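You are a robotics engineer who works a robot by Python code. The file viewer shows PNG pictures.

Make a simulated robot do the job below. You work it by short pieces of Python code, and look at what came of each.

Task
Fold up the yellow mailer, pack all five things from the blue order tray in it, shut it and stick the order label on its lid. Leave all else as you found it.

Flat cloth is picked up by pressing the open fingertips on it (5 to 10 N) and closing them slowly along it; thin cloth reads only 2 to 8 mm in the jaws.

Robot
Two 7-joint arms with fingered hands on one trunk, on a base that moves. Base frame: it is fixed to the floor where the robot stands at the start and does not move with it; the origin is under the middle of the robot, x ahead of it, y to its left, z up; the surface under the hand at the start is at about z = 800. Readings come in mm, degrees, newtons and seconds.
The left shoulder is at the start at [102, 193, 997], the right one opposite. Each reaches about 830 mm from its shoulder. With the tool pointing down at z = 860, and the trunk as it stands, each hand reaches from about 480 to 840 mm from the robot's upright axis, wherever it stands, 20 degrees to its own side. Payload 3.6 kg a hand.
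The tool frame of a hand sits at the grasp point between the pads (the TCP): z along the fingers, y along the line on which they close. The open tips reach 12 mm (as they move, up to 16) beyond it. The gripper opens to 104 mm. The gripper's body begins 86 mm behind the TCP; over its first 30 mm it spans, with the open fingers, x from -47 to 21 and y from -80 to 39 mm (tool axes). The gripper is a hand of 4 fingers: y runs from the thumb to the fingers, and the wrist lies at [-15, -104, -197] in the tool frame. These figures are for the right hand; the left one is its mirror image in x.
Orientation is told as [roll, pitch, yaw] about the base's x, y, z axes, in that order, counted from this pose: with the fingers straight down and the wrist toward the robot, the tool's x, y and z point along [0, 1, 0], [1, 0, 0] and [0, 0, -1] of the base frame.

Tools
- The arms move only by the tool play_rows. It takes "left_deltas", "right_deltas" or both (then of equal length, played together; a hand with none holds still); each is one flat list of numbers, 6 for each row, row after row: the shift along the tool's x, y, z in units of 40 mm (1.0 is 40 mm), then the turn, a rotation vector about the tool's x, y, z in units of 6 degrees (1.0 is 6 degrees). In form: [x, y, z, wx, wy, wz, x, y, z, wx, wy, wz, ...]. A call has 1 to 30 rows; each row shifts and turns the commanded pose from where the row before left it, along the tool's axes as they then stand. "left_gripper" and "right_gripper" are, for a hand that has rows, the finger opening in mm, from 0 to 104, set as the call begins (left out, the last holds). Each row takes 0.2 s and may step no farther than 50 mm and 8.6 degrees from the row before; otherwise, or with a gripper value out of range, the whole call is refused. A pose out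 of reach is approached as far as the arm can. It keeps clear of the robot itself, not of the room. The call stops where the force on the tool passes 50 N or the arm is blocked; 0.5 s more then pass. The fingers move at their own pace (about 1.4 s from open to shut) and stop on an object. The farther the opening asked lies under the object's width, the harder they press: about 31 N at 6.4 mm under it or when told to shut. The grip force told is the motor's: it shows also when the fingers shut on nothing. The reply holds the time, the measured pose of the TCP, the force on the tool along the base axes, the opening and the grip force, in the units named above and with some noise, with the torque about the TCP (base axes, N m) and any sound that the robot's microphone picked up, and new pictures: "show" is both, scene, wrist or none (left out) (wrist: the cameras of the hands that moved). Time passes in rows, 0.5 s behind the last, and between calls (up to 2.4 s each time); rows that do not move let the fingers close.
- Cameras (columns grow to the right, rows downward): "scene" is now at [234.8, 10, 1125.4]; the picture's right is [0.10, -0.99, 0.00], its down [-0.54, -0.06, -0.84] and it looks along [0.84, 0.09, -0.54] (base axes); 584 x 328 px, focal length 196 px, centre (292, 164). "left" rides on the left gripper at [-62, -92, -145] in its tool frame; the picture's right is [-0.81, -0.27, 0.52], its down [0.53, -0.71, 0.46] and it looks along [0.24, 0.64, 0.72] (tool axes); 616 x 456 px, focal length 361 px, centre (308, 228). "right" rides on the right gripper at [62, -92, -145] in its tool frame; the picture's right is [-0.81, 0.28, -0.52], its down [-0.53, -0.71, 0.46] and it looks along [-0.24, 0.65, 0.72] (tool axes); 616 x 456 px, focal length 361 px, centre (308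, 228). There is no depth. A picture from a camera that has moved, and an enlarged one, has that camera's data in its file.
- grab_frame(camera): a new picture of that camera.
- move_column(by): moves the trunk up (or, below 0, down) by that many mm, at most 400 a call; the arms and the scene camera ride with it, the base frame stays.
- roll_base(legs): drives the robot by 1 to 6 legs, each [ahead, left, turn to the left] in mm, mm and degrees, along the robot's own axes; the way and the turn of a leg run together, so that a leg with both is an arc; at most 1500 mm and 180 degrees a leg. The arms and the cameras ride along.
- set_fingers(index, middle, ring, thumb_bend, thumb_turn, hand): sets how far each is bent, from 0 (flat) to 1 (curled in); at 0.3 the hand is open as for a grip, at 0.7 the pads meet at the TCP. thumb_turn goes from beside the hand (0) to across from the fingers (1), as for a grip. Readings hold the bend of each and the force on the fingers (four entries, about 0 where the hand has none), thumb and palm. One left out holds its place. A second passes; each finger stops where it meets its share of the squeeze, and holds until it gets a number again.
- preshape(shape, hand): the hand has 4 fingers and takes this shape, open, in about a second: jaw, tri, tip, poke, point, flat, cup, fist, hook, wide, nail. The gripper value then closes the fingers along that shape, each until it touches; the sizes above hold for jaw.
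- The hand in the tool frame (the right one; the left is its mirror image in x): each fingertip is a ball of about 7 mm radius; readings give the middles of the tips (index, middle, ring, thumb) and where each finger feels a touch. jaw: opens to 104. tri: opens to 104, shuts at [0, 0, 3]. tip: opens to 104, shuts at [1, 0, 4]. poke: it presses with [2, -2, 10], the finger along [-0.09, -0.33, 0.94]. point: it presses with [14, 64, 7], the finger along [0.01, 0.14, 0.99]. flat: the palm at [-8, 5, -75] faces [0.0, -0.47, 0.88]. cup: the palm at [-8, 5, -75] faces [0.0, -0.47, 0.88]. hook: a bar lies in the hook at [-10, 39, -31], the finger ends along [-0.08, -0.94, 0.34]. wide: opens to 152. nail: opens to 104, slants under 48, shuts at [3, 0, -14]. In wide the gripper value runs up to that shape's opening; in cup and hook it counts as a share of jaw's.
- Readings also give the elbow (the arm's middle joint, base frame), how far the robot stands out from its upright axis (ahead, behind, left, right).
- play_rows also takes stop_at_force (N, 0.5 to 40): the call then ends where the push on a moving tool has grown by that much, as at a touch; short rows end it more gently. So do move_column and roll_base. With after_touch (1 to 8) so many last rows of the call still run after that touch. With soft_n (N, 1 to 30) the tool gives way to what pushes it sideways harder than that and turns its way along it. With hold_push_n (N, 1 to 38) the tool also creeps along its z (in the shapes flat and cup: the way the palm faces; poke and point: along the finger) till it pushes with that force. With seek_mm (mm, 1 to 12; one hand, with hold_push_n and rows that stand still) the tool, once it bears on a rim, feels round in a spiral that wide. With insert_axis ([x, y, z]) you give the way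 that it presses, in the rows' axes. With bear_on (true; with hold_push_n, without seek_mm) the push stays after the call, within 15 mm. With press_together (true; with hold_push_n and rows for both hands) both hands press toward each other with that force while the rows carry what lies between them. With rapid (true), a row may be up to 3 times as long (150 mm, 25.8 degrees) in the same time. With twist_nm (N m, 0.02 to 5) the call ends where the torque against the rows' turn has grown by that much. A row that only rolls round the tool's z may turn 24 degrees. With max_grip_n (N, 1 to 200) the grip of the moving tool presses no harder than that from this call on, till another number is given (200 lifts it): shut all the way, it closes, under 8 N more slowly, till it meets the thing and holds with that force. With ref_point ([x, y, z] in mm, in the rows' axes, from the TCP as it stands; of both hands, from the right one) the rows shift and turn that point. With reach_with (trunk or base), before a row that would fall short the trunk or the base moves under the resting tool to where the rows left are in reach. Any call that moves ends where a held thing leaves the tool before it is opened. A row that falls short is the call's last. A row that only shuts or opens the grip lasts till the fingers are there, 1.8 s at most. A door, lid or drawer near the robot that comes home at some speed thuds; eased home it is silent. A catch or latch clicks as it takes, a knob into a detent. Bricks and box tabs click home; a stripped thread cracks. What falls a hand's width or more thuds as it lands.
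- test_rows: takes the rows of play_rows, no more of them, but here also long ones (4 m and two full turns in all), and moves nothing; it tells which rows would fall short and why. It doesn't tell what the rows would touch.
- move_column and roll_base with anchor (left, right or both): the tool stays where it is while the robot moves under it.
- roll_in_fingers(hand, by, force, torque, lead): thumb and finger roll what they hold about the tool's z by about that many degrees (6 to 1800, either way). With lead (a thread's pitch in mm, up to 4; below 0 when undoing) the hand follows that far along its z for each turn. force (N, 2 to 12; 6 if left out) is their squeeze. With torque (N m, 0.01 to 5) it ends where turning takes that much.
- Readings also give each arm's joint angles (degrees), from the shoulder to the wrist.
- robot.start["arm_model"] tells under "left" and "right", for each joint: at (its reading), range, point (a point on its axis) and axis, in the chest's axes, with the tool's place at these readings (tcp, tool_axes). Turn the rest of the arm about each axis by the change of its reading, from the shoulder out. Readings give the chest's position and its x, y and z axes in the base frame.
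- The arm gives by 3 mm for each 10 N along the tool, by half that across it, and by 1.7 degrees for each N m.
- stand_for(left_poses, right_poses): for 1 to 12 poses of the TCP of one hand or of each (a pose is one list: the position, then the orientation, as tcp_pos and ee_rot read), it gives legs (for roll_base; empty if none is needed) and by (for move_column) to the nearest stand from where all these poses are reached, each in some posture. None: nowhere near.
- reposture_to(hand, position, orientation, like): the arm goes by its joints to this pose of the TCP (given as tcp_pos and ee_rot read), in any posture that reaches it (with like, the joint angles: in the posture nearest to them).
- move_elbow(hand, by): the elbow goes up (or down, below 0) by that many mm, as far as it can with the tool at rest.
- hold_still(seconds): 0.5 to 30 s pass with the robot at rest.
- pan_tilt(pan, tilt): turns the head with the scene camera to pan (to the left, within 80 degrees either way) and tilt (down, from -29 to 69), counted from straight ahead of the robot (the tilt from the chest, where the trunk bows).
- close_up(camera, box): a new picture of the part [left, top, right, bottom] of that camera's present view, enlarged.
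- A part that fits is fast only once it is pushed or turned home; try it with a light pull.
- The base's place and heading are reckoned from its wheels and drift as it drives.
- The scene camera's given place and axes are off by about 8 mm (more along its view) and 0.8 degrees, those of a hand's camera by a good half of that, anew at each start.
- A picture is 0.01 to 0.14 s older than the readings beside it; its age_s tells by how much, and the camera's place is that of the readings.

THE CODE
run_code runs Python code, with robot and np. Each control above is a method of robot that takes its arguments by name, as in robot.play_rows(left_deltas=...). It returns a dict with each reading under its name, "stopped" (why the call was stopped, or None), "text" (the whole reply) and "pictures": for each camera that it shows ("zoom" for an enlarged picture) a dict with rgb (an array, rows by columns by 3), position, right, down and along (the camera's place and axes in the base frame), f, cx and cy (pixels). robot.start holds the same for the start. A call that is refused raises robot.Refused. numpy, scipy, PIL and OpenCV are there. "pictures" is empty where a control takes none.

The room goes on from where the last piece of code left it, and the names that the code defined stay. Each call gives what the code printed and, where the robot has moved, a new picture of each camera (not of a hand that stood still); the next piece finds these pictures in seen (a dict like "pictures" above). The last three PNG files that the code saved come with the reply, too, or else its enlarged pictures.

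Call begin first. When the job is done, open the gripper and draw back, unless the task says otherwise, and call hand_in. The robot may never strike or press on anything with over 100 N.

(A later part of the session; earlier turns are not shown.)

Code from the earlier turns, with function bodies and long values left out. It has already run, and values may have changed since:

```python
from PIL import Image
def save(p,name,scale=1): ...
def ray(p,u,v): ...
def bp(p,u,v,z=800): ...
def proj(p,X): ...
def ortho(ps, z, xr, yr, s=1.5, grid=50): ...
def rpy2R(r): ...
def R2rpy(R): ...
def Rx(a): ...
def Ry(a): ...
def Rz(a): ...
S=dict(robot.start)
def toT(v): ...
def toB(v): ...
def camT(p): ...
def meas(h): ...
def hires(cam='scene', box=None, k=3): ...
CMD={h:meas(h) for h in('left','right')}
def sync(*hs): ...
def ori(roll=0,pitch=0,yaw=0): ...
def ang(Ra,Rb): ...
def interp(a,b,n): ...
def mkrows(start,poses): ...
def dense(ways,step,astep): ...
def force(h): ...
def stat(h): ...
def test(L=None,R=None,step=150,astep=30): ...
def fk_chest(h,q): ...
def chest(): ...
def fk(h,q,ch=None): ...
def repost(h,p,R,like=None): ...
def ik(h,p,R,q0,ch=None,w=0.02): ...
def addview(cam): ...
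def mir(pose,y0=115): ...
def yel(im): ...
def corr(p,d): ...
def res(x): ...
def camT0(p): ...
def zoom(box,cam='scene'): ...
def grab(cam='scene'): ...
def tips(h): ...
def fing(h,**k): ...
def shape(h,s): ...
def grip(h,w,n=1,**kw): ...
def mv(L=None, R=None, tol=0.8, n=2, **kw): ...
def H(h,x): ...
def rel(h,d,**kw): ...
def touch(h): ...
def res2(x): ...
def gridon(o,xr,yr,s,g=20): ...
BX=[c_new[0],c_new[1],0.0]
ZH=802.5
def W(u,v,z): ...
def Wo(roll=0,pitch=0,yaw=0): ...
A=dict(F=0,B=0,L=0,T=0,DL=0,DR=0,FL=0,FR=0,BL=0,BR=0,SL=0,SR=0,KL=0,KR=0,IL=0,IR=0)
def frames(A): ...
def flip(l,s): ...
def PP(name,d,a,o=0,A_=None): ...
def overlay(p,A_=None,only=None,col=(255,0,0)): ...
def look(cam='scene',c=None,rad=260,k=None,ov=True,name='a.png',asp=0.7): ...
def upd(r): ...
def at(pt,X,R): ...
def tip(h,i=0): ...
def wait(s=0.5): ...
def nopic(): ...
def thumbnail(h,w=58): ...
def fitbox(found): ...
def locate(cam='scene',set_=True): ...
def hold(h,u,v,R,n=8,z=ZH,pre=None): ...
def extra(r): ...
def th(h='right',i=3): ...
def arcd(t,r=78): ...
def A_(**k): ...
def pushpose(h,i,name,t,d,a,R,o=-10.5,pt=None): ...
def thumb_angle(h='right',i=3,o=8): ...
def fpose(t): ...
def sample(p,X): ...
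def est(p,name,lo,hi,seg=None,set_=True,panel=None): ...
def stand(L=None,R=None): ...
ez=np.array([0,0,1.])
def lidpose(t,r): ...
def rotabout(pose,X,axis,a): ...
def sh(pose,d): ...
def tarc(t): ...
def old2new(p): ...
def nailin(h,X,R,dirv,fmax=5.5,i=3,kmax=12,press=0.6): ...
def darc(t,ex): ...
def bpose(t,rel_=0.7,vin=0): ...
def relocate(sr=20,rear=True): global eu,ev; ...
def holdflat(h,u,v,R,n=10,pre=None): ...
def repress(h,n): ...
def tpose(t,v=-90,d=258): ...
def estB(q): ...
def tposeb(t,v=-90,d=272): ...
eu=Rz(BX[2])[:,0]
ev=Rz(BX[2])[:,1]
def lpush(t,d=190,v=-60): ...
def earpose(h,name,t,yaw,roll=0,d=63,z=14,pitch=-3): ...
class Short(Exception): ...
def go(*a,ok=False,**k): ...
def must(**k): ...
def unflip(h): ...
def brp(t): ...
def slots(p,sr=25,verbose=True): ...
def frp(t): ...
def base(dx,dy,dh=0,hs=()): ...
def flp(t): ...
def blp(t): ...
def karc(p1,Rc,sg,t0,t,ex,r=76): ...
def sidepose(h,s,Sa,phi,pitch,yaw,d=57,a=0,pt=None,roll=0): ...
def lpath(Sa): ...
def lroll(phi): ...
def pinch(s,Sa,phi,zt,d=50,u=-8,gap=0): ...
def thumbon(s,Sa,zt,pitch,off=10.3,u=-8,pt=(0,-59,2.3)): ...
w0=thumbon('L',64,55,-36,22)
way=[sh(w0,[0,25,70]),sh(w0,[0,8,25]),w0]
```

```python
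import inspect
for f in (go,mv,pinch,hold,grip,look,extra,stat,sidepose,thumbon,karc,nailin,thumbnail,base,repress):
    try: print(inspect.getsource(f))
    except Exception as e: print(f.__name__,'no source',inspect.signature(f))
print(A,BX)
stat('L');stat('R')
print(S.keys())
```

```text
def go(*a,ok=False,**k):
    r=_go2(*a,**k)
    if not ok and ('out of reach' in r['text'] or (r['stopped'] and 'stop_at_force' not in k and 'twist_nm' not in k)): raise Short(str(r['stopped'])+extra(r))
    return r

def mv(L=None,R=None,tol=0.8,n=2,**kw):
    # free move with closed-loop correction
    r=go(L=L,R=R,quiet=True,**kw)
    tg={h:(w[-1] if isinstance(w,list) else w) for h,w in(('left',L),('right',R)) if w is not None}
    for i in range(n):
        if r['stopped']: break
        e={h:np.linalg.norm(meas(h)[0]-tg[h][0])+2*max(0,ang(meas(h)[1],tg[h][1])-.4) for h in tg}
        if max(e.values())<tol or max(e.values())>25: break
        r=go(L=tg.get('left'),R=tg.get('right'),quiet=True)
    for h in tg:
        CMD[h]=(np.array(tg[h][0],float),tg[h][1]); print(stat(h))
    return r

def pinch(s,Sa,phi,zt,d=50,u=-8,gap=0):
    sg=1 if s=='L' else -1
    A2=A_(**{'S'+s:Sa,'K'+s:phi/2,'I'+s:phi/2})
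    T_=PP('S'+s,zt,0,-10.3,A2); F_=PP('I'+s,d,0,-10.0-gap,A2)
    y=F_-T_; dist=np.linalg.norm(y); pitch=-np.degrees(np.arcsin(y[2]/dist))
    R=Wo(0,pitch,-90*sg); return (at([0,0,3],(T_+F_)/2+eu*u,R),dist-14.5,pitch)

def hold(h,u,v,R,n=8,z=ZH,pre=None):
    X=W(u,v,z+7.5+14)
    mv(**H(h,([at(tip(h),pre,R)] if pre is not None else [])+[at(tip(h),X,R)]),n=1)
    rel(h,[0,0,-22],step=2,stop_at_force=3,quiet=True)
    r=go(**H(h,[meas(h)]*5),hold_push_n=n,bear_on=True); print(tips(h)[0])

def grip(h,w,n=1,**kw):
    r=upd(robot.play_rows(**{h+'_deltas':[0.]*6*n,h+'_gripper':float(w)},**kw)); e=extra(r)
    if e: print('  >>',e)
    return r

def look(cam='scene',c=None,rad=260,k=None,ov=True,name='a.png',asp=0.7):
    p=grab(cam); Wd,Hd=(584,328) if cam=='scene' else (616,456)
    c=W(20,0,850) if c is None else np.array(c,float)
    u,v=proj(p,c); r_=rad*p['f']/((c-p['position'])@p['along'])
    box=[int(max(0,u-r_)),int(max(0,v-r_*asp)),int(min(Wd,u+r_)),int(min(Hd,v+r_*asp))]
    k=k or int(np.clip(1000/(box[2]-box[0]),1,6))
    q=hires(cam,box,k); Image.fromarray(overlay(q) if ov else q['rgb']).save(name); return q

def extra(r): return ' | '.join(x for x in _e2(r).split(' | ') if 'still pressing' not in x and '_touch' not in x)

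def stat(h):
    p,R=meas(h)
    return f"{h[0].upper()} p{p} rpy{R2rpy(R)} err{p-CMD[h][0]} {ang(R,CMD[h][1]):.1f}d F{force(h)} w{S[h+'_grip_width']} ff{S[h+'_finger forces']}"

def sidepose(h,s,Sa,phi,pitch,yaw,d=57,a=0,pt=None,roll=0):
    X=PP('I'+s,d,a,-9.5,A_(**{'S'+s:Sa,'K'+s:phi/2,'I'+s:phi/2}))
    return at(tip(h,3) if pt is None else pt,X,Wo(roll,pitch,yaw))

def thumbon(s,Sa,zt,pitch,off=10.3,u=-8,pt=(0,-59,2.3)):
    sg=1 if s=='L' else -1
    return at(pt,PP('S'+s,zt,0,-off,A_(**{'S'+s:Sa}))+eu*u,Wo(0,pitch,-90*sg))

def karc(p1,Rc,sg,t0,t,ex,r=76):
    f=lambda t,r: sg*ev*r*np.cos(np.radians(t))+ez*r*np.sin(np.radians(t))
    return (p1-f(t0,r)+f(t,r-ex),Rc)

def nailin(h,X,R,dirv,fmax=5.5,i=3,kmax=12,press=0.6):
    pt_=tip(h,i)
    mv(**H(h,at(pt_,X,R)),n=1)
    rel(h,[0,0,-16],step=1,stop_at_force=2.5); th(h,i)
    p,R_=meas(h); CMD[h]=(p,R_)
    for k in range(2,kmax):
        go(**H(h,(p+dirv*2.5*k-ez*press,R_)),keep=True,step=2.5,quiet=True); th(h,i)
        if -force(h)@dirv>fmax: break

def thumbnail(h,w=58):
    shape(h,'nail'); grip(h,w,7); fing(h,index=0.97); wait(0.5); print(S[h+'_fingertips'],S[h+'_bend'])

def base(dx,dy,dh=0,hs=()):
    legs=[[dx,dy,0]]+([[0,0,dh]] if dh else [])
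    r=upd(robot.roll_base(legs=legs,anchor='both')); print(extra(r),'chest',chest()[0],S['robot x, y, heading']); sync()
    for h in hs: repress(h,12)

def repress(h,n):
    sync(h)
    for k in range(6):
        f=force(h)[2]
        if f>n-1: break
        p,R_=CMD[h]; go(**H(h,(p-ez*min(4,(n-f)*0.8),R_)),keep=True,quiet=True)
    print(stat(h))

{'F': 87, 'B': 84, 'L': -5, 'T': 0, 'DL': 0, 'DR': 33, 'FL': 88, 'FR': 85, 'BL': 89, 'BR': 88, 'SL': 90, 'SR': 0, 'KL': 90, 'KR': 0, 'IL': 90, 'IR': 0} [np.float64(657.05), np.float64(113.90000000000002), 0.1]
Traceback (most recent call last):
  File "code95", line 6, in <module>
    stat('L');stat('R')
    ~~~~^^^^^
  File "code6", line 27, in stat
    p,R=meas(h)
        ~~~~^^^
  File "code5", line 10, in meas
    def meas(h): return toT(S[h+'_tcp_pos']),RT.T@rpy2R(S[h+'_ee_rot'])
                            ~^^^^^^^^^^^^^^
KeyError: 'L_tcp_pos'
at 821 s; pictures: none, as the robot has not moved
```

```python
print(stat('left'));print(stat('right'))
print(list(S.keys()))
q=look('right',c=W(0,110,815),rad=110,ov=False,name='a.png')
q=look('scene',c=W(20,0,850),rad=330,ov=False,name='b.png')
save(grab('left'),'c.png')
```

```text
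L p[648.7 235.4 838.1] rpy[  0.4   8.5 -90.2] err[-0.1 -0.4  1.6] 0.5d F[0.3 1.2 4.3] w15.4 ff[8.4, 2.7, 1.8, 0.0, 13.7, 0.0]
R p[623.9  23.  811.5] rpy[ 0.2  2.7 41.8] err[ 1.   0.9 -0.9] 0.4d F[-0.3 -1.6 17.4] w95.7 ff[17.5, 0.1, 0.0, 0.0, 0.0, 0.0]
['stopped', 'text', 'clock', 'left_tcp_pos', 'left_ee_rot', 'left_force', 'left_torque', 'left_grip_width', 'left_grasp_force', 'left_shape', 'left_bend', 'left_finger forces', 'left_fingertips', 'left_joint angles', 'left_elbow', 'right_tcp_pos', 'right_ee_rot', 'right_force', 'right_torque', 'right_grip_width', 'right_grasp_force', 'right_shape', 'right_bend', 'right_finger forces', 'right_fingertips', 'right_joint angles', 'right_elbow', 'trunk travel left (down, up)', 'robot x, y, heading', 'stands out', 'chest position', 'chest axes', 'head pan, tilt', 'pictures', 'arm_model', "left joints allow a turn about the tool's z of", "right joints allow a turn about the tool's z of", 'left_mean force', 'right_mean force', 'stopped in row 8 (right hand)', 'stopped in row 7 (right hand)', 'stopped in row 8 (left hand)', 'left hand out of reach, approached as far as the arm can', 'stopped in row 11 (left hand)', 'stopped in row 11 (right hand)', 'stopped in row 12 (right hand)', 'stopped in row 9 (right hand)', 'stopped in row 10 (right hand)', 'stopped in row 9 (left hand)', 'stopped in row 10 (left hand)', 'cut short', 'stopped in row 13 (right hand)', 'right hand out of reach, approached as far as the arm can', 'left_touch', 'right_still pressing with', 'right_touch']
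at 821 s; pictures: a.png, b.png, c.png
```

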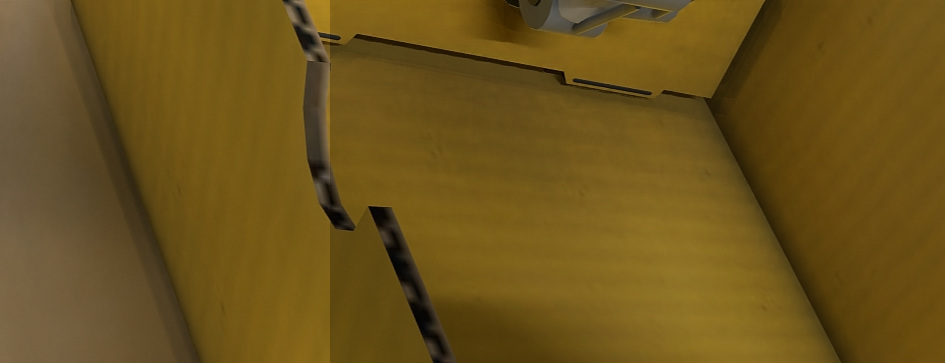

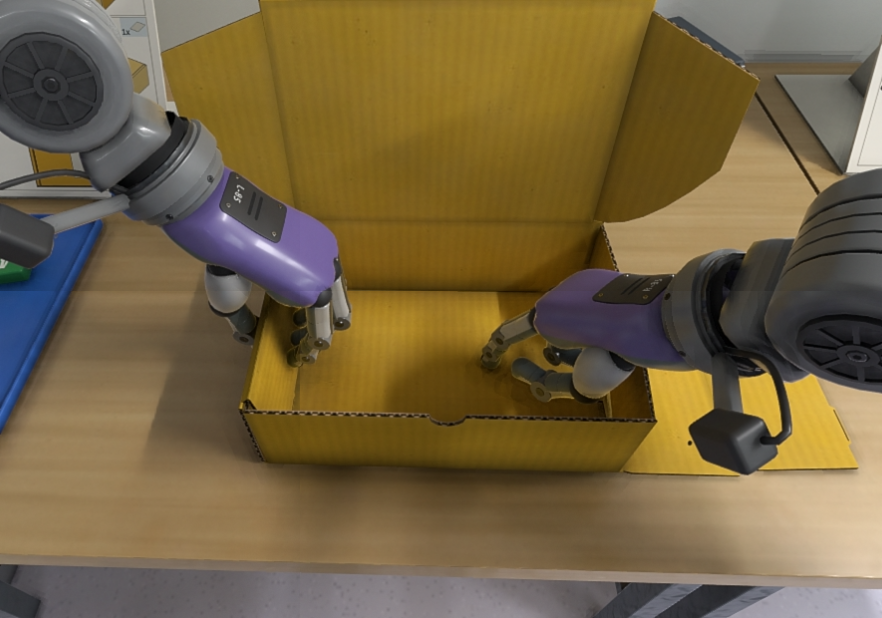

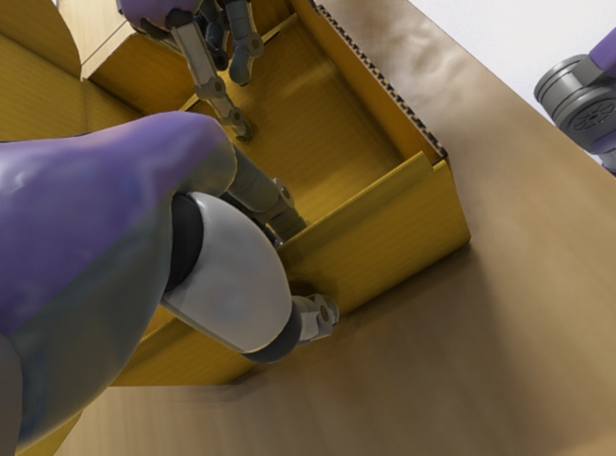

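```python
p=grab('right')
print(p['position'])
X=W(43.5,118.7,ZH); u,v=proj(p,X); print(u,v)
q=hires('right',[int(u-50),max(0,int(v-35)),int(u+50),int(v+35)],6); Image.fromarray(q['rgb']).resize((1200,int(1200*q['rgb'].shape[0]/q['rgb'].shape[1]))).save('a.png')
print(q['rgb'].shape)
for vv in (125.5,118.7,110,105):
    print(vv,[np.round(np.array(proj(q,W(uu,vv,ZH)))*2) for uu in (27,43.5,60)])
save(p,'b.png')
```

```text
[514.7  11.7 971. ]
269.2286444113307 25.885895750751615
(360, 600, 3)
125.5 [array([352., 193.]), array([564., 233.]), array([763., 271.])]
118.7 [array([391., 273.]), array([603., 311.]), array([801., 346.])]
110 [array([441., 377.]), array([652., 411.]), array([850., 443.])]
105 [array([470., 437.]), array([681., 469.]), array([878., 499.])]
at 821 s; pictures: a.png, b.png
```

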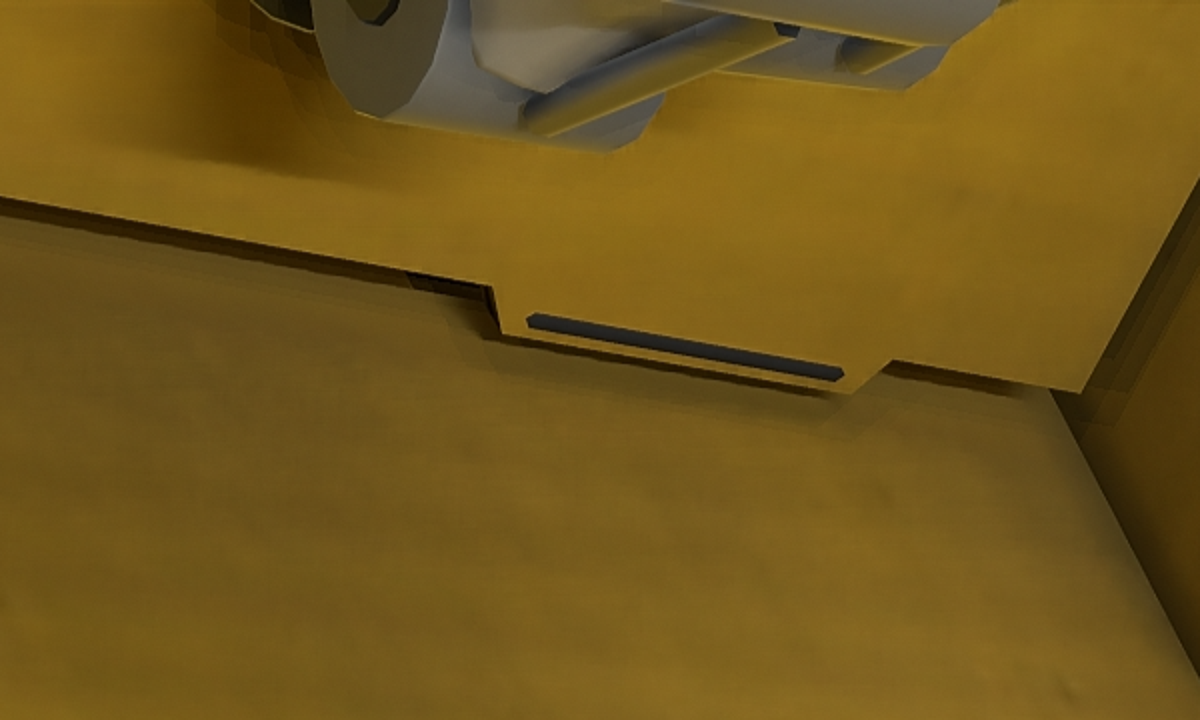

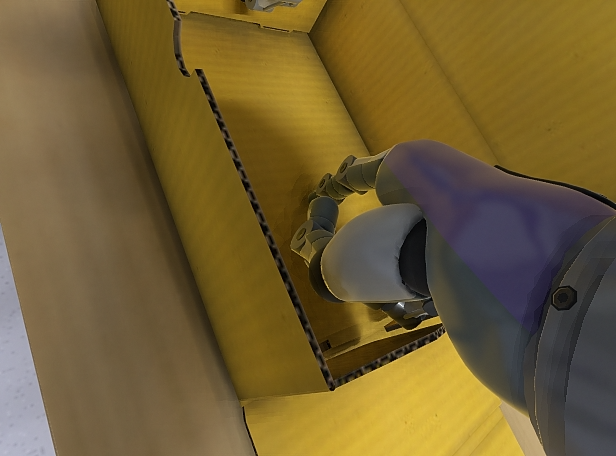

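```python
p,R_=CMD['left']
r=go(L=(p+ez*2.0,R_),keep=True); print(extra(r))
r=grip('left',5,6,max_grip_n=30); print(stat('left'),S['left_grasp_force']); print(r['text'][:600])
def tabz(name='a.png'):
    p=grab('right'); u,v=proj(p,W(0,118.7,ZH))
    q=hires('right',[int(u-90),max(0,int(v-35)),int(u+100),int(v+45)],6); Image.fromarray(q['rgb']).save(name); return q
q=tabz()
```

```text
L p[649.  235.9 839. ] rpy[  0.3   8.8 -90.4] err[0.2 0.  0.5] 0.7d F[0.3 0.9 0.8] w15.4 ff[5.6, 1.5, 1.2, 0.1, 9.0, 0.1]

L p[649.  237.  840.1] rpy[  0.3   8.8 -90.5] err[0.1 1.2 1.6] 0.8d F[0.7 1.9 1.9] w9.8 ff[10.9, 4.4, 2.1, 0.0, 20.3, 0.1] 23.6
clock: 823.0
left_tcp_pos: [684.4, 94.5, 840.1]
left_ee_rot: [0.3, 8.8, -102.7]
left_force: [1.1, 1.7, 1.9]
left_mean force: [0.79, 2.08, 1.41]
left_torque: [-0.05, 0.01, -0.07]
left_grip_width: 9.8
left_grasp_force: 23.6
left_shape: jaw
left_bend: [0.69, 0.68, 0.69, 0.66, 1.0]
left_finger forces: [10.9, 4.4, 2.1, 0.0, 20.3, 0.1]
left_fingertips: [[-4.0, 10.1, 2.9], [11.1, 11.2, 3.1], [26.8, 11.1, -0.7], [0.4, -10.1, 1.4]]
left_touch: [[-4.7, 6.5, 4.7], [10.5, 6.1, 3.8], [26.5, 5.6, 0.5], [-0.4, -5.7, 1.0]]
left_joint angles: [101.0, 60.6, -74.7, 118.2, 92.4, -66.5, -29.3]
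left_elbow: [618.5,
at 823 s; pictures: scene, left, a.png
```

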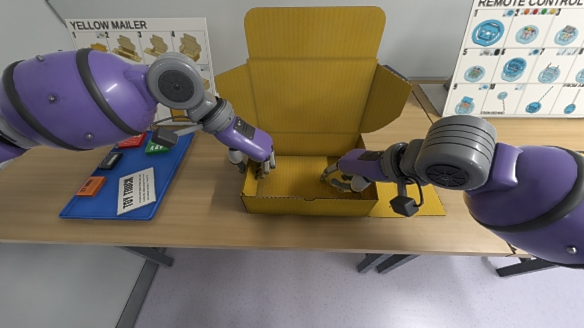

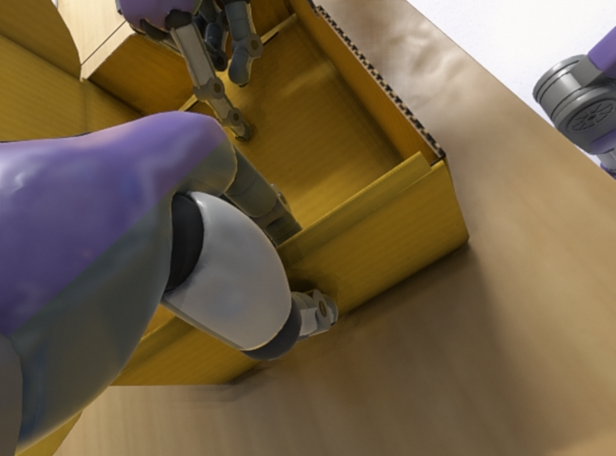

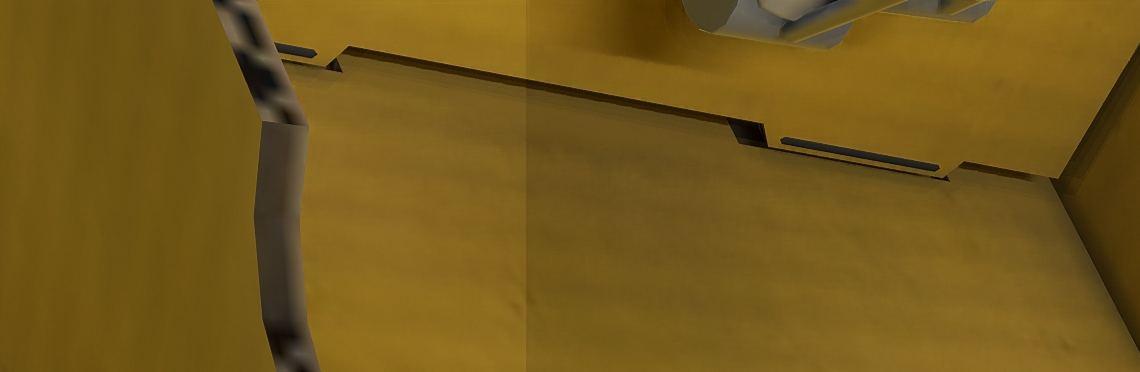

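```python
def uvz(X):
    d=X-W(0,0,0); return np.array([d@eu,d@ev,X[2]]).round(1)
print('eu,ev',eu,ev)
def onv(q,px,py,v):
    o=q['position']; d=ray(q,px,py); t=(v-(o-W(0,0,0))@ev)/(d@ev); return uvz(o+t*d)
for n_,(a_,b_) in dict(slotNL=(738,143),slotNR=(950,180),tabL=(768,147),tabR=(945,178),edgeL=(763,124),edgeR=(962,162),edgeFar=(1058,178),edge2=(348,46),ridge=(860,154),slot2=(342,72),tab2=(328,67)).items():
    print(n_,uvz(bp(q,a_,b_,ZH)),onv(q,a_,b_,117.2))
print(tips('left'),[uvz(t) for t in tips('left')])
```

```text
eu,ev [1. 0. 0.] [-0.  1.  0.]
Traceback (most recent call last):
  File "code100", line 7, in <module>
    print(n_,uvz(bp(q,a_,b_,ZH)),onv(q,a_,b_,117.2))
                                 ~~~^^^^^^^^^^^^^^^
  File "code100", line 5, in onv
    o=q['position']; d=ray(q,px,py); t=(v-(o-W(0,0,0))@ev)/(d@ev); return uvz(o+t*d)
                                                                                ~^~
ValueError: operands could not be broadcast together with shapes (2,) (2,3)
at 823 s; pictures: none, as the robot has not moved
```

```python
def onv(q,px,py,v):
    o,d=ray(q,px,py); t=(v-(o-W(0,0,0))@ev)/(d@ev); return uvz(o+t*d)
def onu(q,px,py,u):
    o,d=ray(q,px,py); t=(u-(o-W(0,0,0))@eu)/(d@eu); return uvz(o+t*d)
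for n_,(a_,b_) in dict(slotNL=(738,143),slotNR=(950,180),tabL=(768,147),tabR=(945,178),edgeL=(763,124),edgeR=(962,162),edgeFar=(1058,178),edge2=(348,46),ridge=(860,154),slot2=(342,72),tab2=(328,67)).items():
    print(n_,uvz(bp(q,a_,b_,ZH)),onv(q,a_,b_,117.2))
print([uvz(t) for t in tips('left')])
```

```text
slotNL [ 27.5 118.5 802.5] [ 26.5 117.2 803.5]
slotNR [ 61.9 118.6 802.5] [ 60.6 117.2 803.6]
tabL [ 32.2 118.8 802.5] [ 31.  117.2 803.7]
tabR [ 61.1 118.8 802.5] [ 59.6 117.2 803.7]
edgeL [ 33.2 122.9 802.5] [ 28.8 117.2 806.8]
edgeR [ 66.  122.6 802.5] [ 60.9 117.2 806.6]
edgeFar [ 83.7 122.9 802.5] [ 77.9 117.2 806.8]
edge2 [-23.  123.2 802.5] [-26.2 117.2 807. ]
ridge [ 47.6 120.5 802.5] [ 44.7 117.2 805. ]
slot2 [-25.2 118.8 802.5] [-26.  117.2 803.7]
tab2 [-26.7 119.2 802.5] [-27.7 117.2 804. ]
[array([-11.9, 113.6, 835.7]), array([  3.1, 112.4, 835.4]), array([ 18.8, 111.7, 839.2]), array([ -7.3, 133.3, 840.3])]
at 823 s; pictures: none, as the robot has not moved
```

```python
p,R_=CMD['left']
for k in (2,4):
    r=go(L=(p-ez*k,R_),keep=True,step=1); print(extra(r))
p,R_=CMD['left']
tt=tips('left')[3]
for dp in (4,8):
    Rn=Wo(0,8.5+dp,-90)
    pn=tt+Rn@R_.T@(p-tt)
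    r=go(L=(pn,Rn),keep=True,step=1); print(extra(r))
q=tabz()
```

```text
L p[649.1 236.9 839.6] rpy[  0.4   8.6 -90.3] err[0.3 1.1 3.1] 0.6d F[-1.5  3.6  7. ] w10.4 ff[10.9, 4.2, 2.2, 0.1, 21.3, 0.1]

L p[648.4 236.  838.9] rpy[  0.5   8.7 -90.3] err[-0.5  0.2  4.4] 0.7d F[0.1 4.9 9. ] w10.3 ff[11.3, 3.8, 2.1, 0.0, 22.0, 0.0]

L p[649.2 236.5 837.6] rpy[  0.6  12.3 -90. ] err[0.3 0.3 3.8] 0.7d F[ 0.7  7.1 11.6] w10.4 ff[11.2, 3.4, 1.6, 0.0, 22.8, 0.1]

L p[650.1 236.9 836.2] rpy[  0.6  16.2 -90.2] err[1.3 0.4 3.1] 0.8d F[ 1.2  3.1 11.3] w10.9 ff[12.5, 4.9, 1.7, 0.0, 22.0, 0.1]
at 826 s; pictures: scene, right, left, a.png
```

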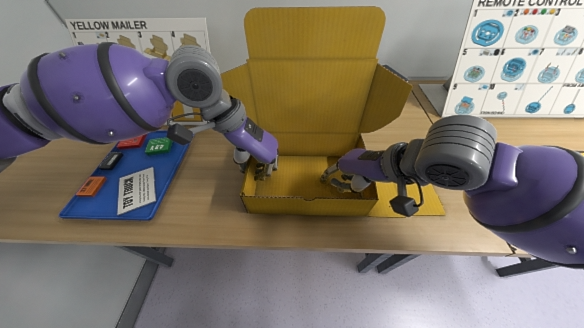

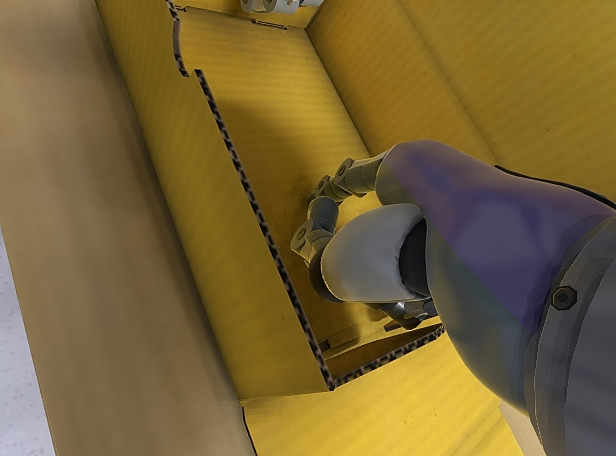

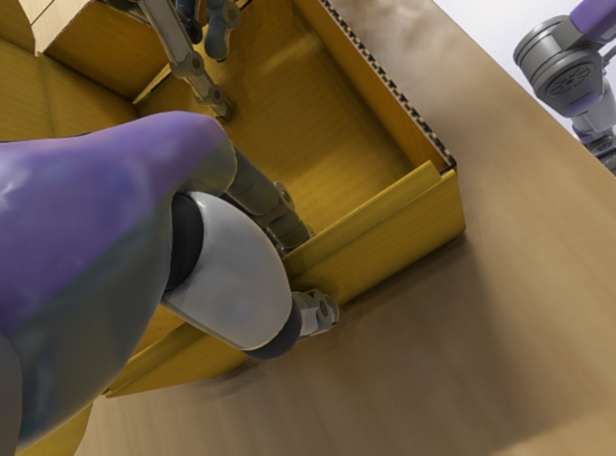

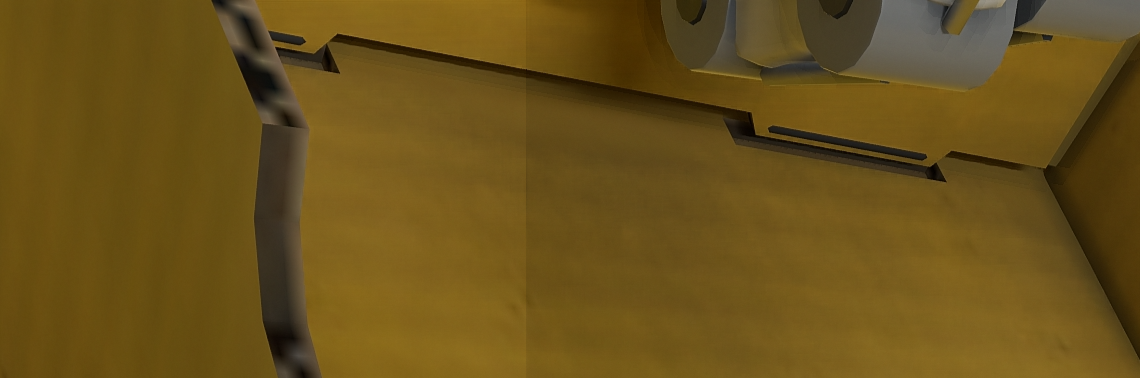

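```python
p,R_=CMD['left']
tt=tips('left')[3]
for dp,dz in ((12,1),(16,2)):
    Rn=Wo(0,8.5+dp,-90)
    pn=tt+Rn@R_.T@(p-tt)-ez*dz
    r=go(L=(pn,Rn),keep=True,step=1); print(extra(r)); print([uvz(t) for t in tips('left')])
q=tabz()
```

```text
L p[650.2 236.4 836. ] rpy[  0.3  19.7 -90. ] err[ 1.4 -0.5  4.7] 0.9d F[-0.2  1.9 12.7] w10.7 ff[14.9, 7.0, 1.6, 0.0, 26.5, 0.1]

[array([-13.7, 114.4, 832. ]), array([  4.4, 113.3, 831.4]), array([ 20.3, 113.7, 834.8]), array([ -6.2, 132.5, 838.1])]
L p[648.9 236.4 835.3] rpy[  0.5  22.6 -90.2] err[ 0.1 -1.   5.6] 2.0d F[-0.5  3.9 15.4] w12.9 ff[21.2, 7.9, 2.3, 0.0, 35.0, 0.1]

[array([-11.9, 115.5, 829.7]), array([  3.1, 113.3, 829.2]), array([ 19.8, 113.2, 834.5]), array([ -8.2, 133.3, 837.9])]
at 827 s; pictures: scene, left, a.png
```

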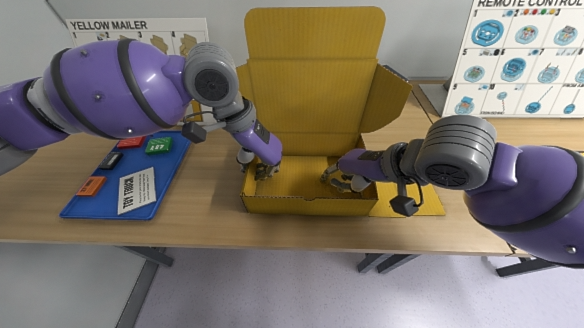

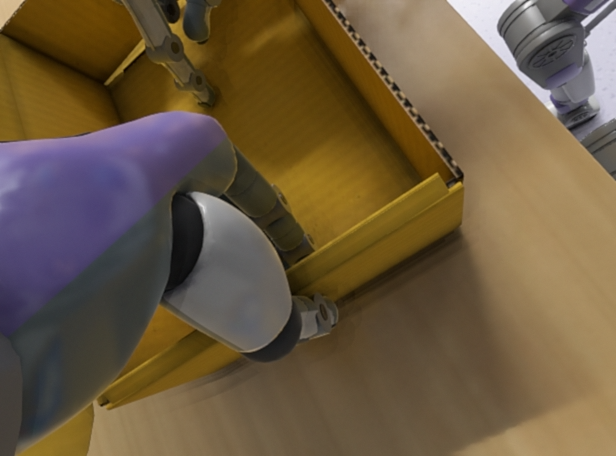

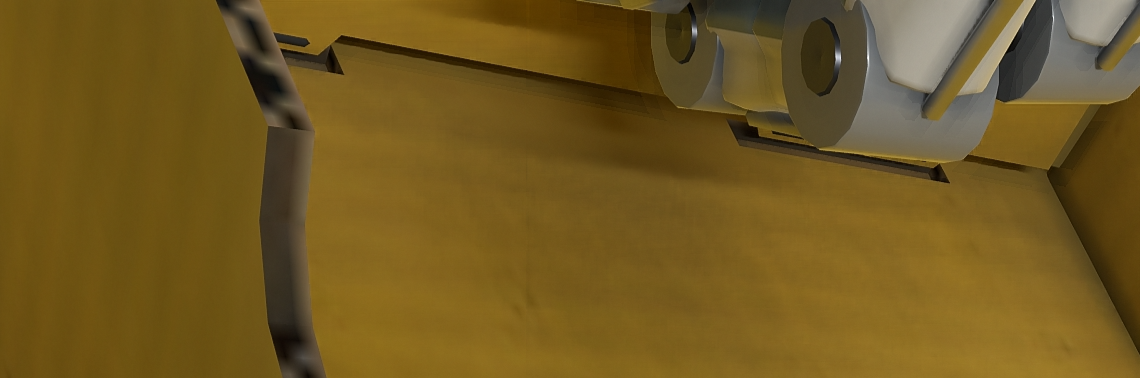

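```python
p,R_=CMD['left']
tt=tips('left')[3]
Rn=Wo(0,17,-90)
pn=tt+Rn@R_.T@(p-tt)+ez*1
r=go(L=(pn,Rn),keep=True,step=1); print(extra(r))
ims=[tabz()['rgb']]
for n_ in (18,13):
    r=grip('left',5,3,max_grip_n=n_); print(stat('left'),S['left_grasp_force'])
    ims.append(tabz()['rgb'])
Image.fromarray(np.vstack([i[:230,:1140] for i in ims])).save('a.png')
```

```text
L p[649.  236.7 836.7] rpy[  0.7  16.7 -89.9] err[0.2 0.4 4.7] 0.8d F[ 0.   0.3 10.7] w10.5 ff[16.7, 4.4, 2.8, 0.0, 24.5, 0.0]

L p[648.8 237.  837. ] rpy[  0.6  16.8 -89.8] err[-0.1  0.6  5. ] 0.6d F[-0.6 -0.2 11.3] w10.5 ff[8.6, 2.6, 2.5, 0.0, 14.5, 0.0] 18.1
L p[648.8 237.1 836.6] rpy[  0.6  16.9 -89.8] err[-0.1  0.7  4.6] 0.6d F[-0.9  1.1  9.4] w10.5 ff[6.5, 1.1, 1.7, 0.0, 10.0, 0.0] 13.1
at 831 s; pictures: scene, left, a.png
```

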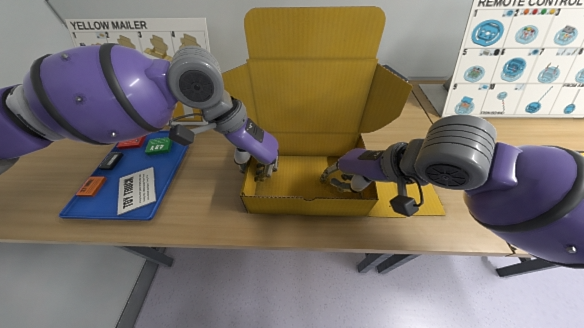

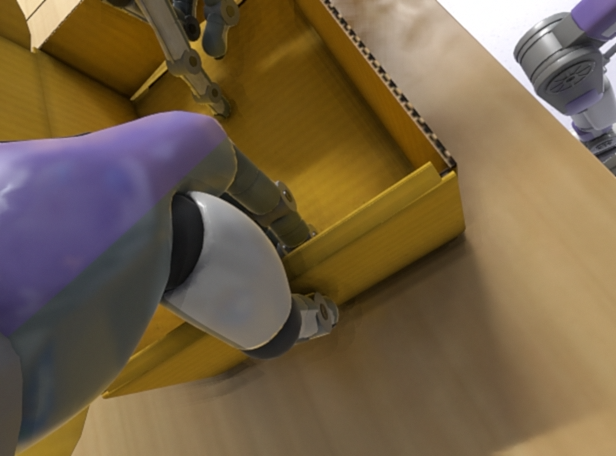

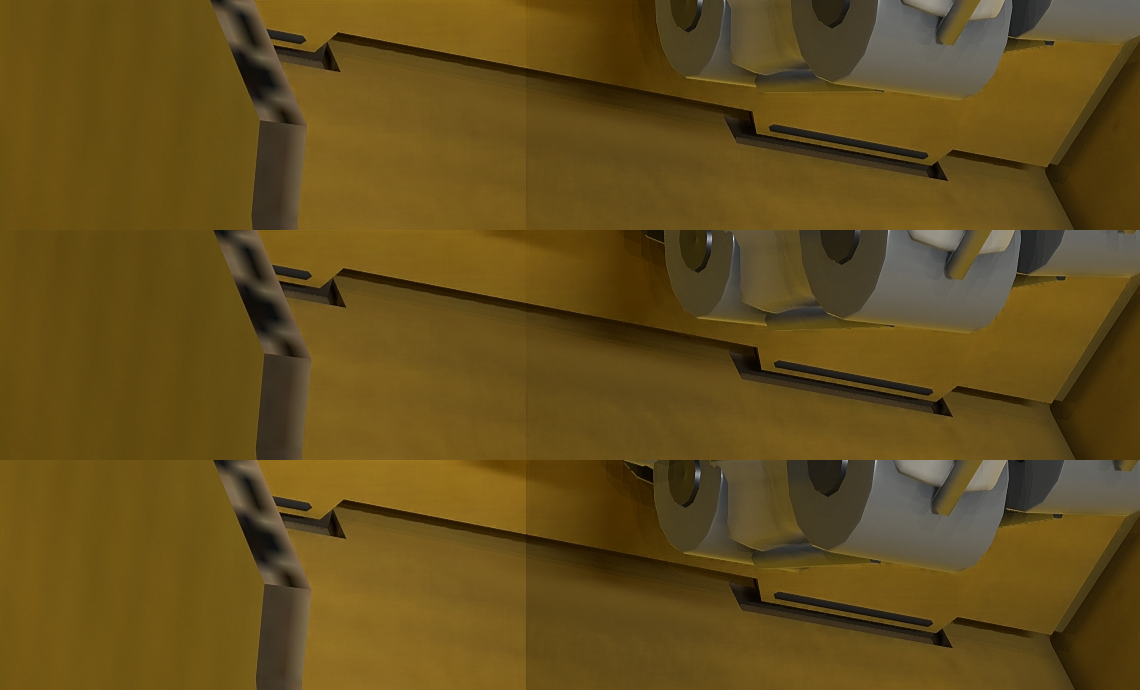

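```python
p=grab('right'); u,v=proj(p,W(43.5,118.7,ZH))
q=hires('right',[int(u-30),max(0,int(v-22)),int(u+40),int(v+18)],6)
im=Image.fromarray(q['rgb']).resize((q['rgb'].shape[1]*3,q['rgb'].shape[0]*3),Image.BICUBIC)
from PIL import ImageEnhance
im=ImageEnhance.Brightness(im).enhance(1.8); im.save('a.png'); print(q['rgb'].shape)
```

```text
(240, 420, 3)
at 831 s; pictures: a.png
```

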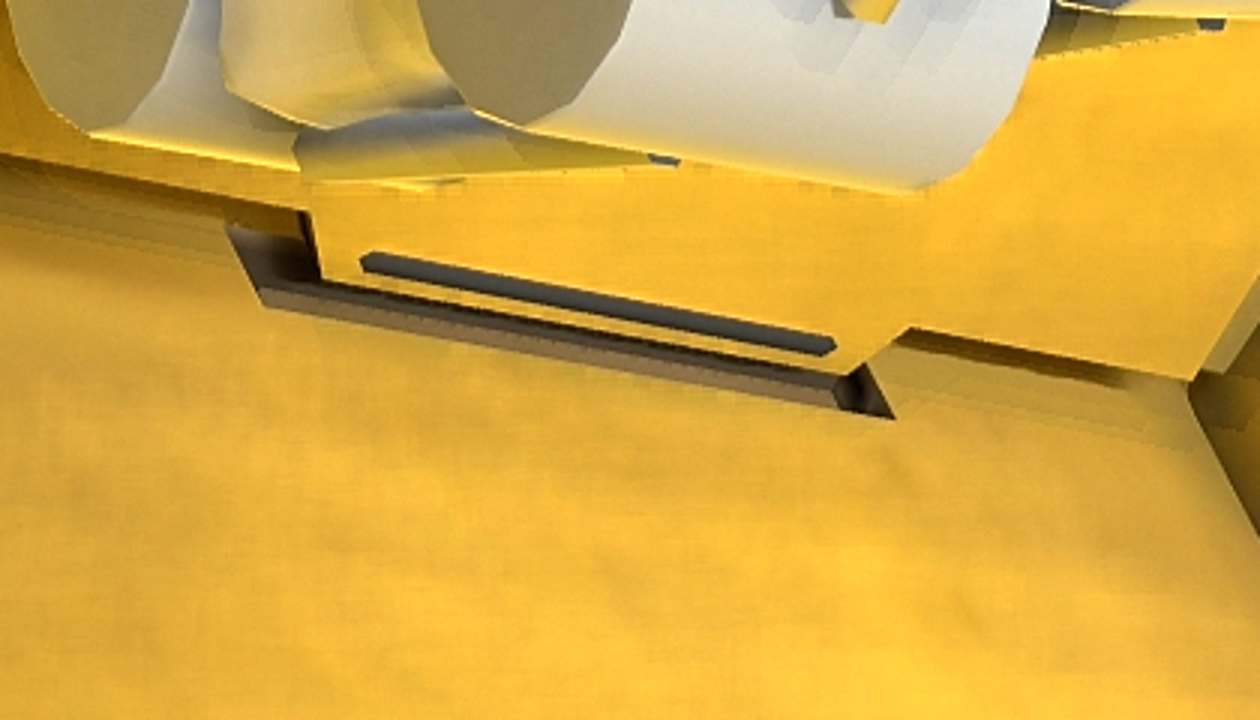

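```python
f3=lambda a,b:((a+.5)/3-.5,(b+.5)/3-.5)
NL,NR,FL_=[uvz(bp(q,*f3(*x),ZH)) for x in ((262,305),(897,420),(224,228))]
print(NL,NR,FL_)
uc=(NL[0]+NR[0])/2
from scipy.optimize import brentq
def sym(a,b):
    g=lambda v:(onv2(q,*f3(*a),v)[0]+onv2(q,*f3(*b),v)[0])/2-uc
    v=brentq(g,100,135); return onv2(q,*f3(*a),v).round(1),onv2(q,*f3(*b),v).round(1)
def onv2(q,px,py,v):
    o,d=ray(q,px,py); t=(v-(o-W(0,0,0))@ev)/(d@ev); X=o+t*d; D=X-W(0,0,0); return np.array([D@eu,D@ev,X[2]])
print('tab end',sym((322,278),(848,374)))
print('tab root',sym((311,211),(909,327)))
print('ridge',sym((360,261),(836,346)))
```

```text
[ 29.2 121.7 802.5] [ 63.9 121.5 802.5] [ 29.2 126.1 802.5]
tab end (array([ 32.2, 122.6, 803.6]), array([ 60.9, 122.6, 803.6]))
tab root (array([ 30.3, 122.6, 806.7]), array([ 62.8, 122.6, 806.5]))
ridge (array([ 33.6, 122.6, 804.8]), array([ 59.5, 122.6, 804.9]))
at 831 s; pictures: none, as the robot has not moved
```

```python
r=grip('left',5,1,max_grip_n=16)
sync('right'); rel('right',[0,0,25],quiet=True); 
Rr=Wo(0,0,42)
pr=at(tip('right'),W(-56,121.5,905),Rr)
print(test(R=[at(tip('right'),W(-10,0,915),Rr),pr]))
mv(R=[at(tip('right'),W(-10,-20,915),Rr),at(tip('right'),W(-56,80,915),Rr)],n=0)
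q=look('scene',c=W(-20,100,880),rad=200,ov=False,name='a.png')
```

```text
!! short ['right']
every row is in reach
right fingertips at the last pose, as now bent (base frame): [[637.0, 104.0, 904.0], [589.0, 49.0, 962.0], [594.0, 34.0, 967.0], [608.0, 92.0, 931.0]]
R p[562.9 142.  913.7] rpy[-0.1 -0.1 42.1] err[-1.5  0.4 -1. ] 0.1d F[0.8 0.3 0. ] w95.7 ff[0.0, 0.0, 0.0, 0.0, 0.0, 0.0]
at 834 s; pictures: scene, right, a.png
```

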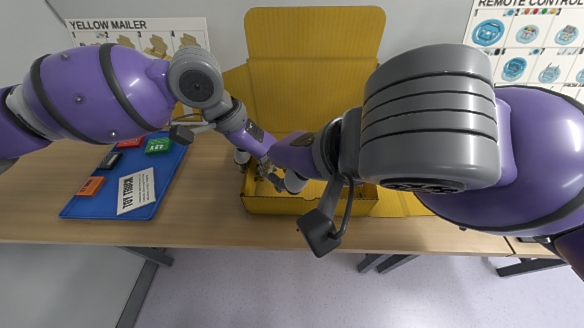

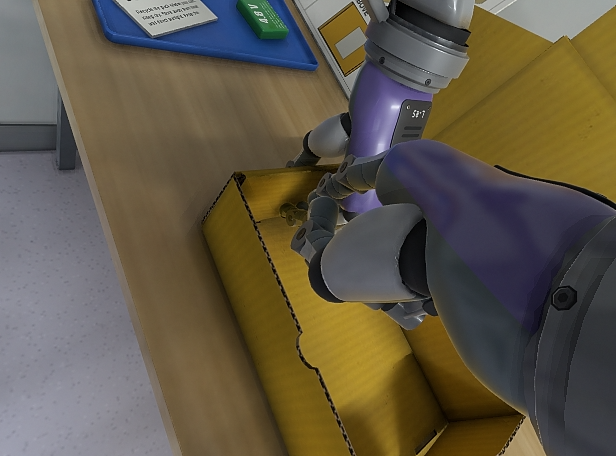

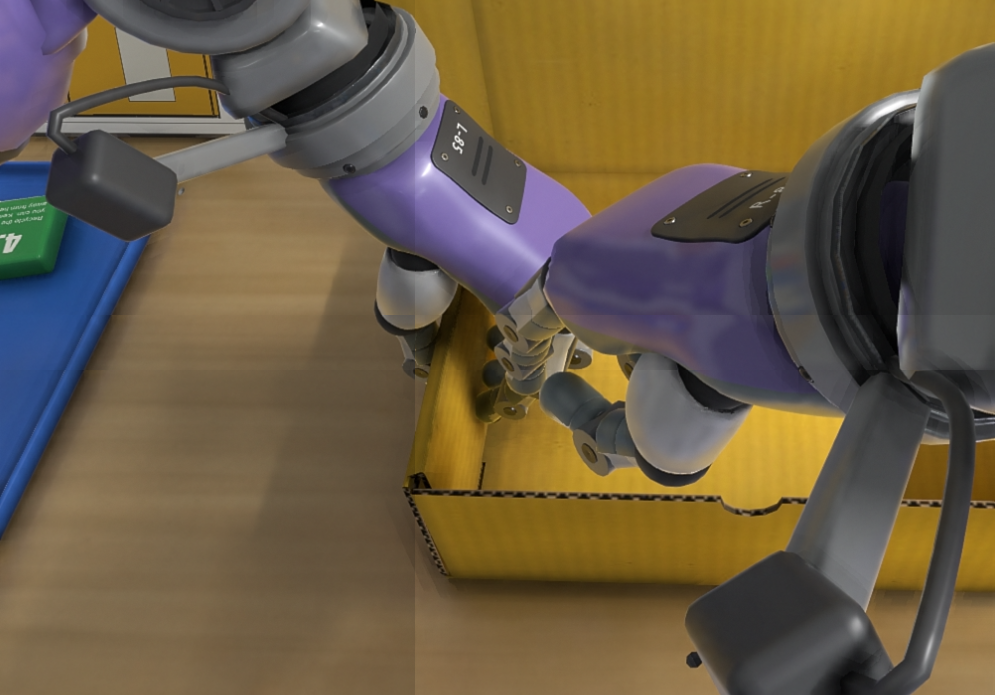

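```python
mv(R=[at(tip('right'),W(-56,121.5,912),Rr),at(tip('right'),W(-56,121.5,899),Rr)],step=10,stop_at_force=4)
print(uvz(tips('right')[0]),stat('left'))
q1=look('left',c=W(-56,121,885),rad=50,ov=False,name='a.png')
q2=look('scene',c=W(-56,121,885),rad=70,ov=False,name='b.png')
q3=look('right',c=W(-56,121,885),rad=60,ov=False,name='c.png')
```

```text
R p[564.3 182.2 898.7] rpy[ 0.  -0.1 42.1] err[ 0.6 -0.1 -0.5] 0.1d F[-0.8 -0.8  0.6] w95.7 ff[0.1, 0.1, 0.0, 0.0, 0.0, 0.0]
[-55.4 121.4 898.6] L p[648.7 235.8 834.8] rpy[  0.5  16.8 -89.8] err[-0.1 -0.5  2.8] 0.5d F[-1.2  0.8  9.5] w10.3 ff[8.5, 2.2, 1.5, 0.1, 12.7, 0.0]
at 837 s; pictures: scene, right, a.png, b.png, c.png
```

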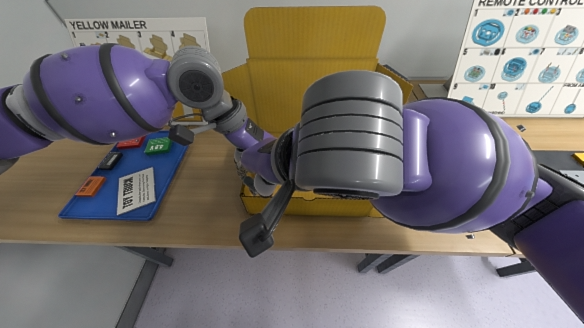

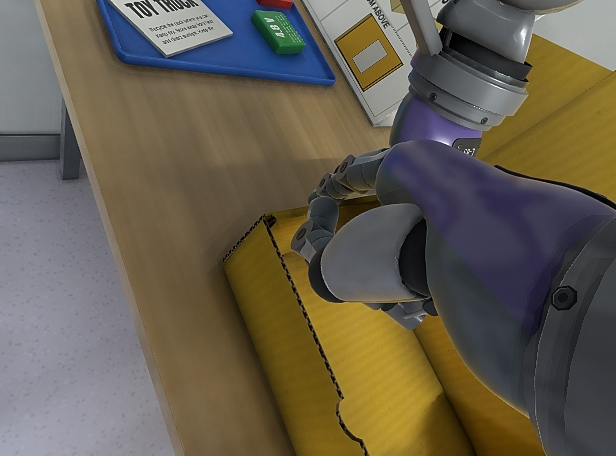

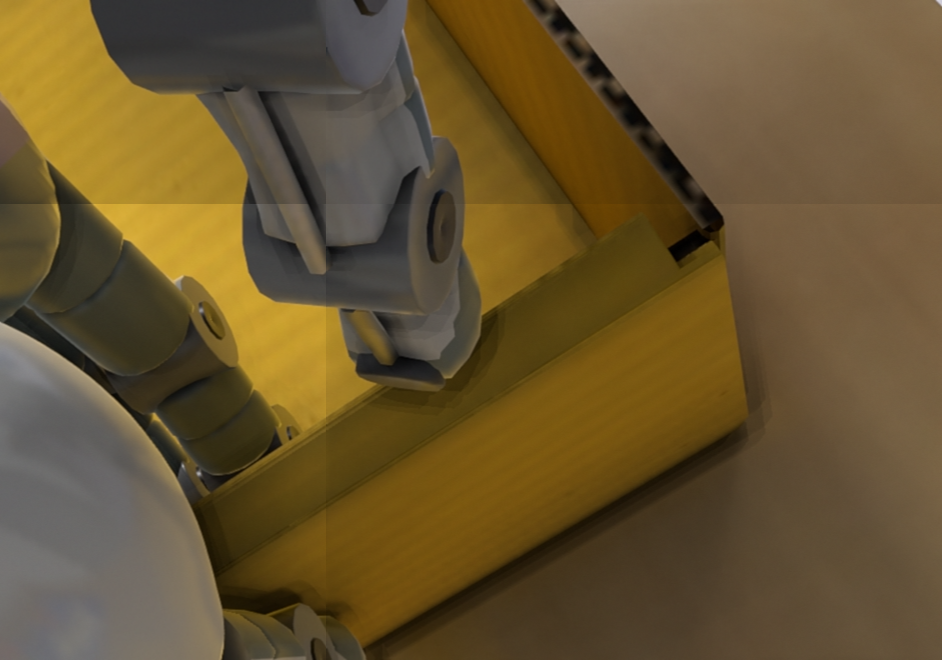

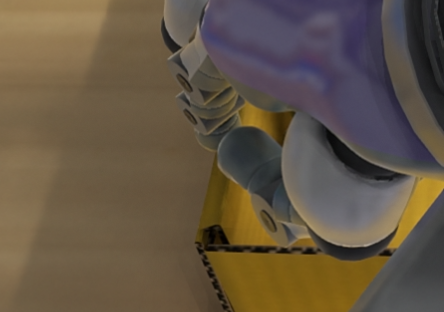

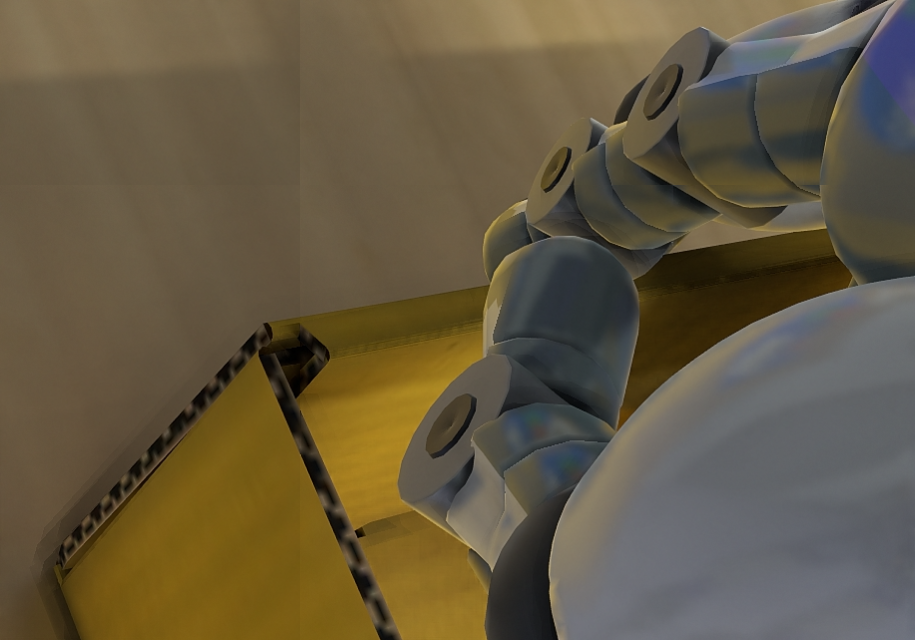

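```python
def tri(*obs):
    M=np.zeros((3,3));b=np.zeros(3)
    for q,a,c in obs:
        o,d=ray(q,a,c); P=np.eye(3)-np.outer(d,d); M+=P;b+=P@o
    X=np.linalg.solve(M,b)
    res=[np.linalg.norm(np.cross(X-ray(q,a,c)[0],ray(q,a,c)[1])) for q,a,c in obs]
    return X,np.round(res,1)
for a,b in (((642,217),(328,354)),((678,266),(301,324)),((720,228),(268,326))):
    X,res=tri((q1,*a),(q3,*b)); print(uvz(X),res)
print(proj(q1,tips('right')[0]),proj(q3,tips('right')[0])); nopic()
```

```text
[-76.7 120.5 883.6] [0.3 0.3]
[-76.9 126.2 881.2] [0.3 0.3]
[-82.4 125.9 882.5] [0.6 0.6]
[432.9 295.9] [516.8 266.8]
at 837 s; pictures: a.png
```

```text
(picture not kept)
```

```python
mv(R=at(tip('right'),W(-56,121.5,894),Rr),step=5,stop_at_force=3,n=1)
rel('right',[0,0,-8],step=1,stop_at_force=3); print(uvz(tips('right')[0]))
p,R_=meas('right'); CMD['right']=(p,R_)
for k in range(1,9):
    r=go(R=(p-ez*2*k,R_),keep=True,step=2,quiet=True)
    print(k,uvz(tips('right')[0]),force('right'),force('left'),extra(r))
    if 'click' in r['text'] or force('right')[2]>24: break
q1=look('left',c=W(-56,121,885),rad=50,ov=False,name='a.png')
q3=look('right',c=W(-56,121,850),rad=70,ov=False,name='c.png')
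```

```text
R p[563.7 182.7 894.4] rpy[ 0.3  0.2 42.1] err[-0.   0.4  0.2] 0.4d F[-0.3 -0.2 -0.4] w95.7 ff[0.0, 0.0, 0.0, 0.1, 0.0, 0.0]
  >> stopped in row 8 (right hand): FORCE
R p[565.7 184.4 887.7] rpy[ 0.2 -0.3 42. ] err[2.  1.8 1.3] 0.5d F[-0.5  0.6  1.1] w95.7 ff[1.1, 0.0, 0.0, 0.0, 0.0, 0.0]
[-53.9 123.6 887.9]
1 [-55.  123.  888.5] [0.7 0.8 4. ] [-1.   1.7  3.9] 
2 [-54.7 123.7 888. ] [0.5 1.  6.1] [0.2 0.1 2.5] 
3 [-55.  124.3 887.9] [ 0.7 -0.   8. ] [0.1 1.4 3.1] 
4 [-54.  124.2 887.2] [-0.4  0.6 10. ] [ 0.3 -0.3  2.5] 
5 [-54.  123.8 887.3] [ 0.5  2.  11.5] [-0.5  0.9  1.6] 
6 [-54.7 126.5 885.8] [-0.8  1.7 13.7] [-0.1  0.7  3.5] 
  !! short ['right']
7 [-54.3 124.8 886.8] [-1.2  2.4 15.5] [1.6 0.  1.8] 
  !! short ['right']
8 [-60.3 118.3 862.6] [-2.1  6.   4.6] [ 0.1 -6.6  2.7]
at 846 s; pictures: scene, right, a.png, c.png
```

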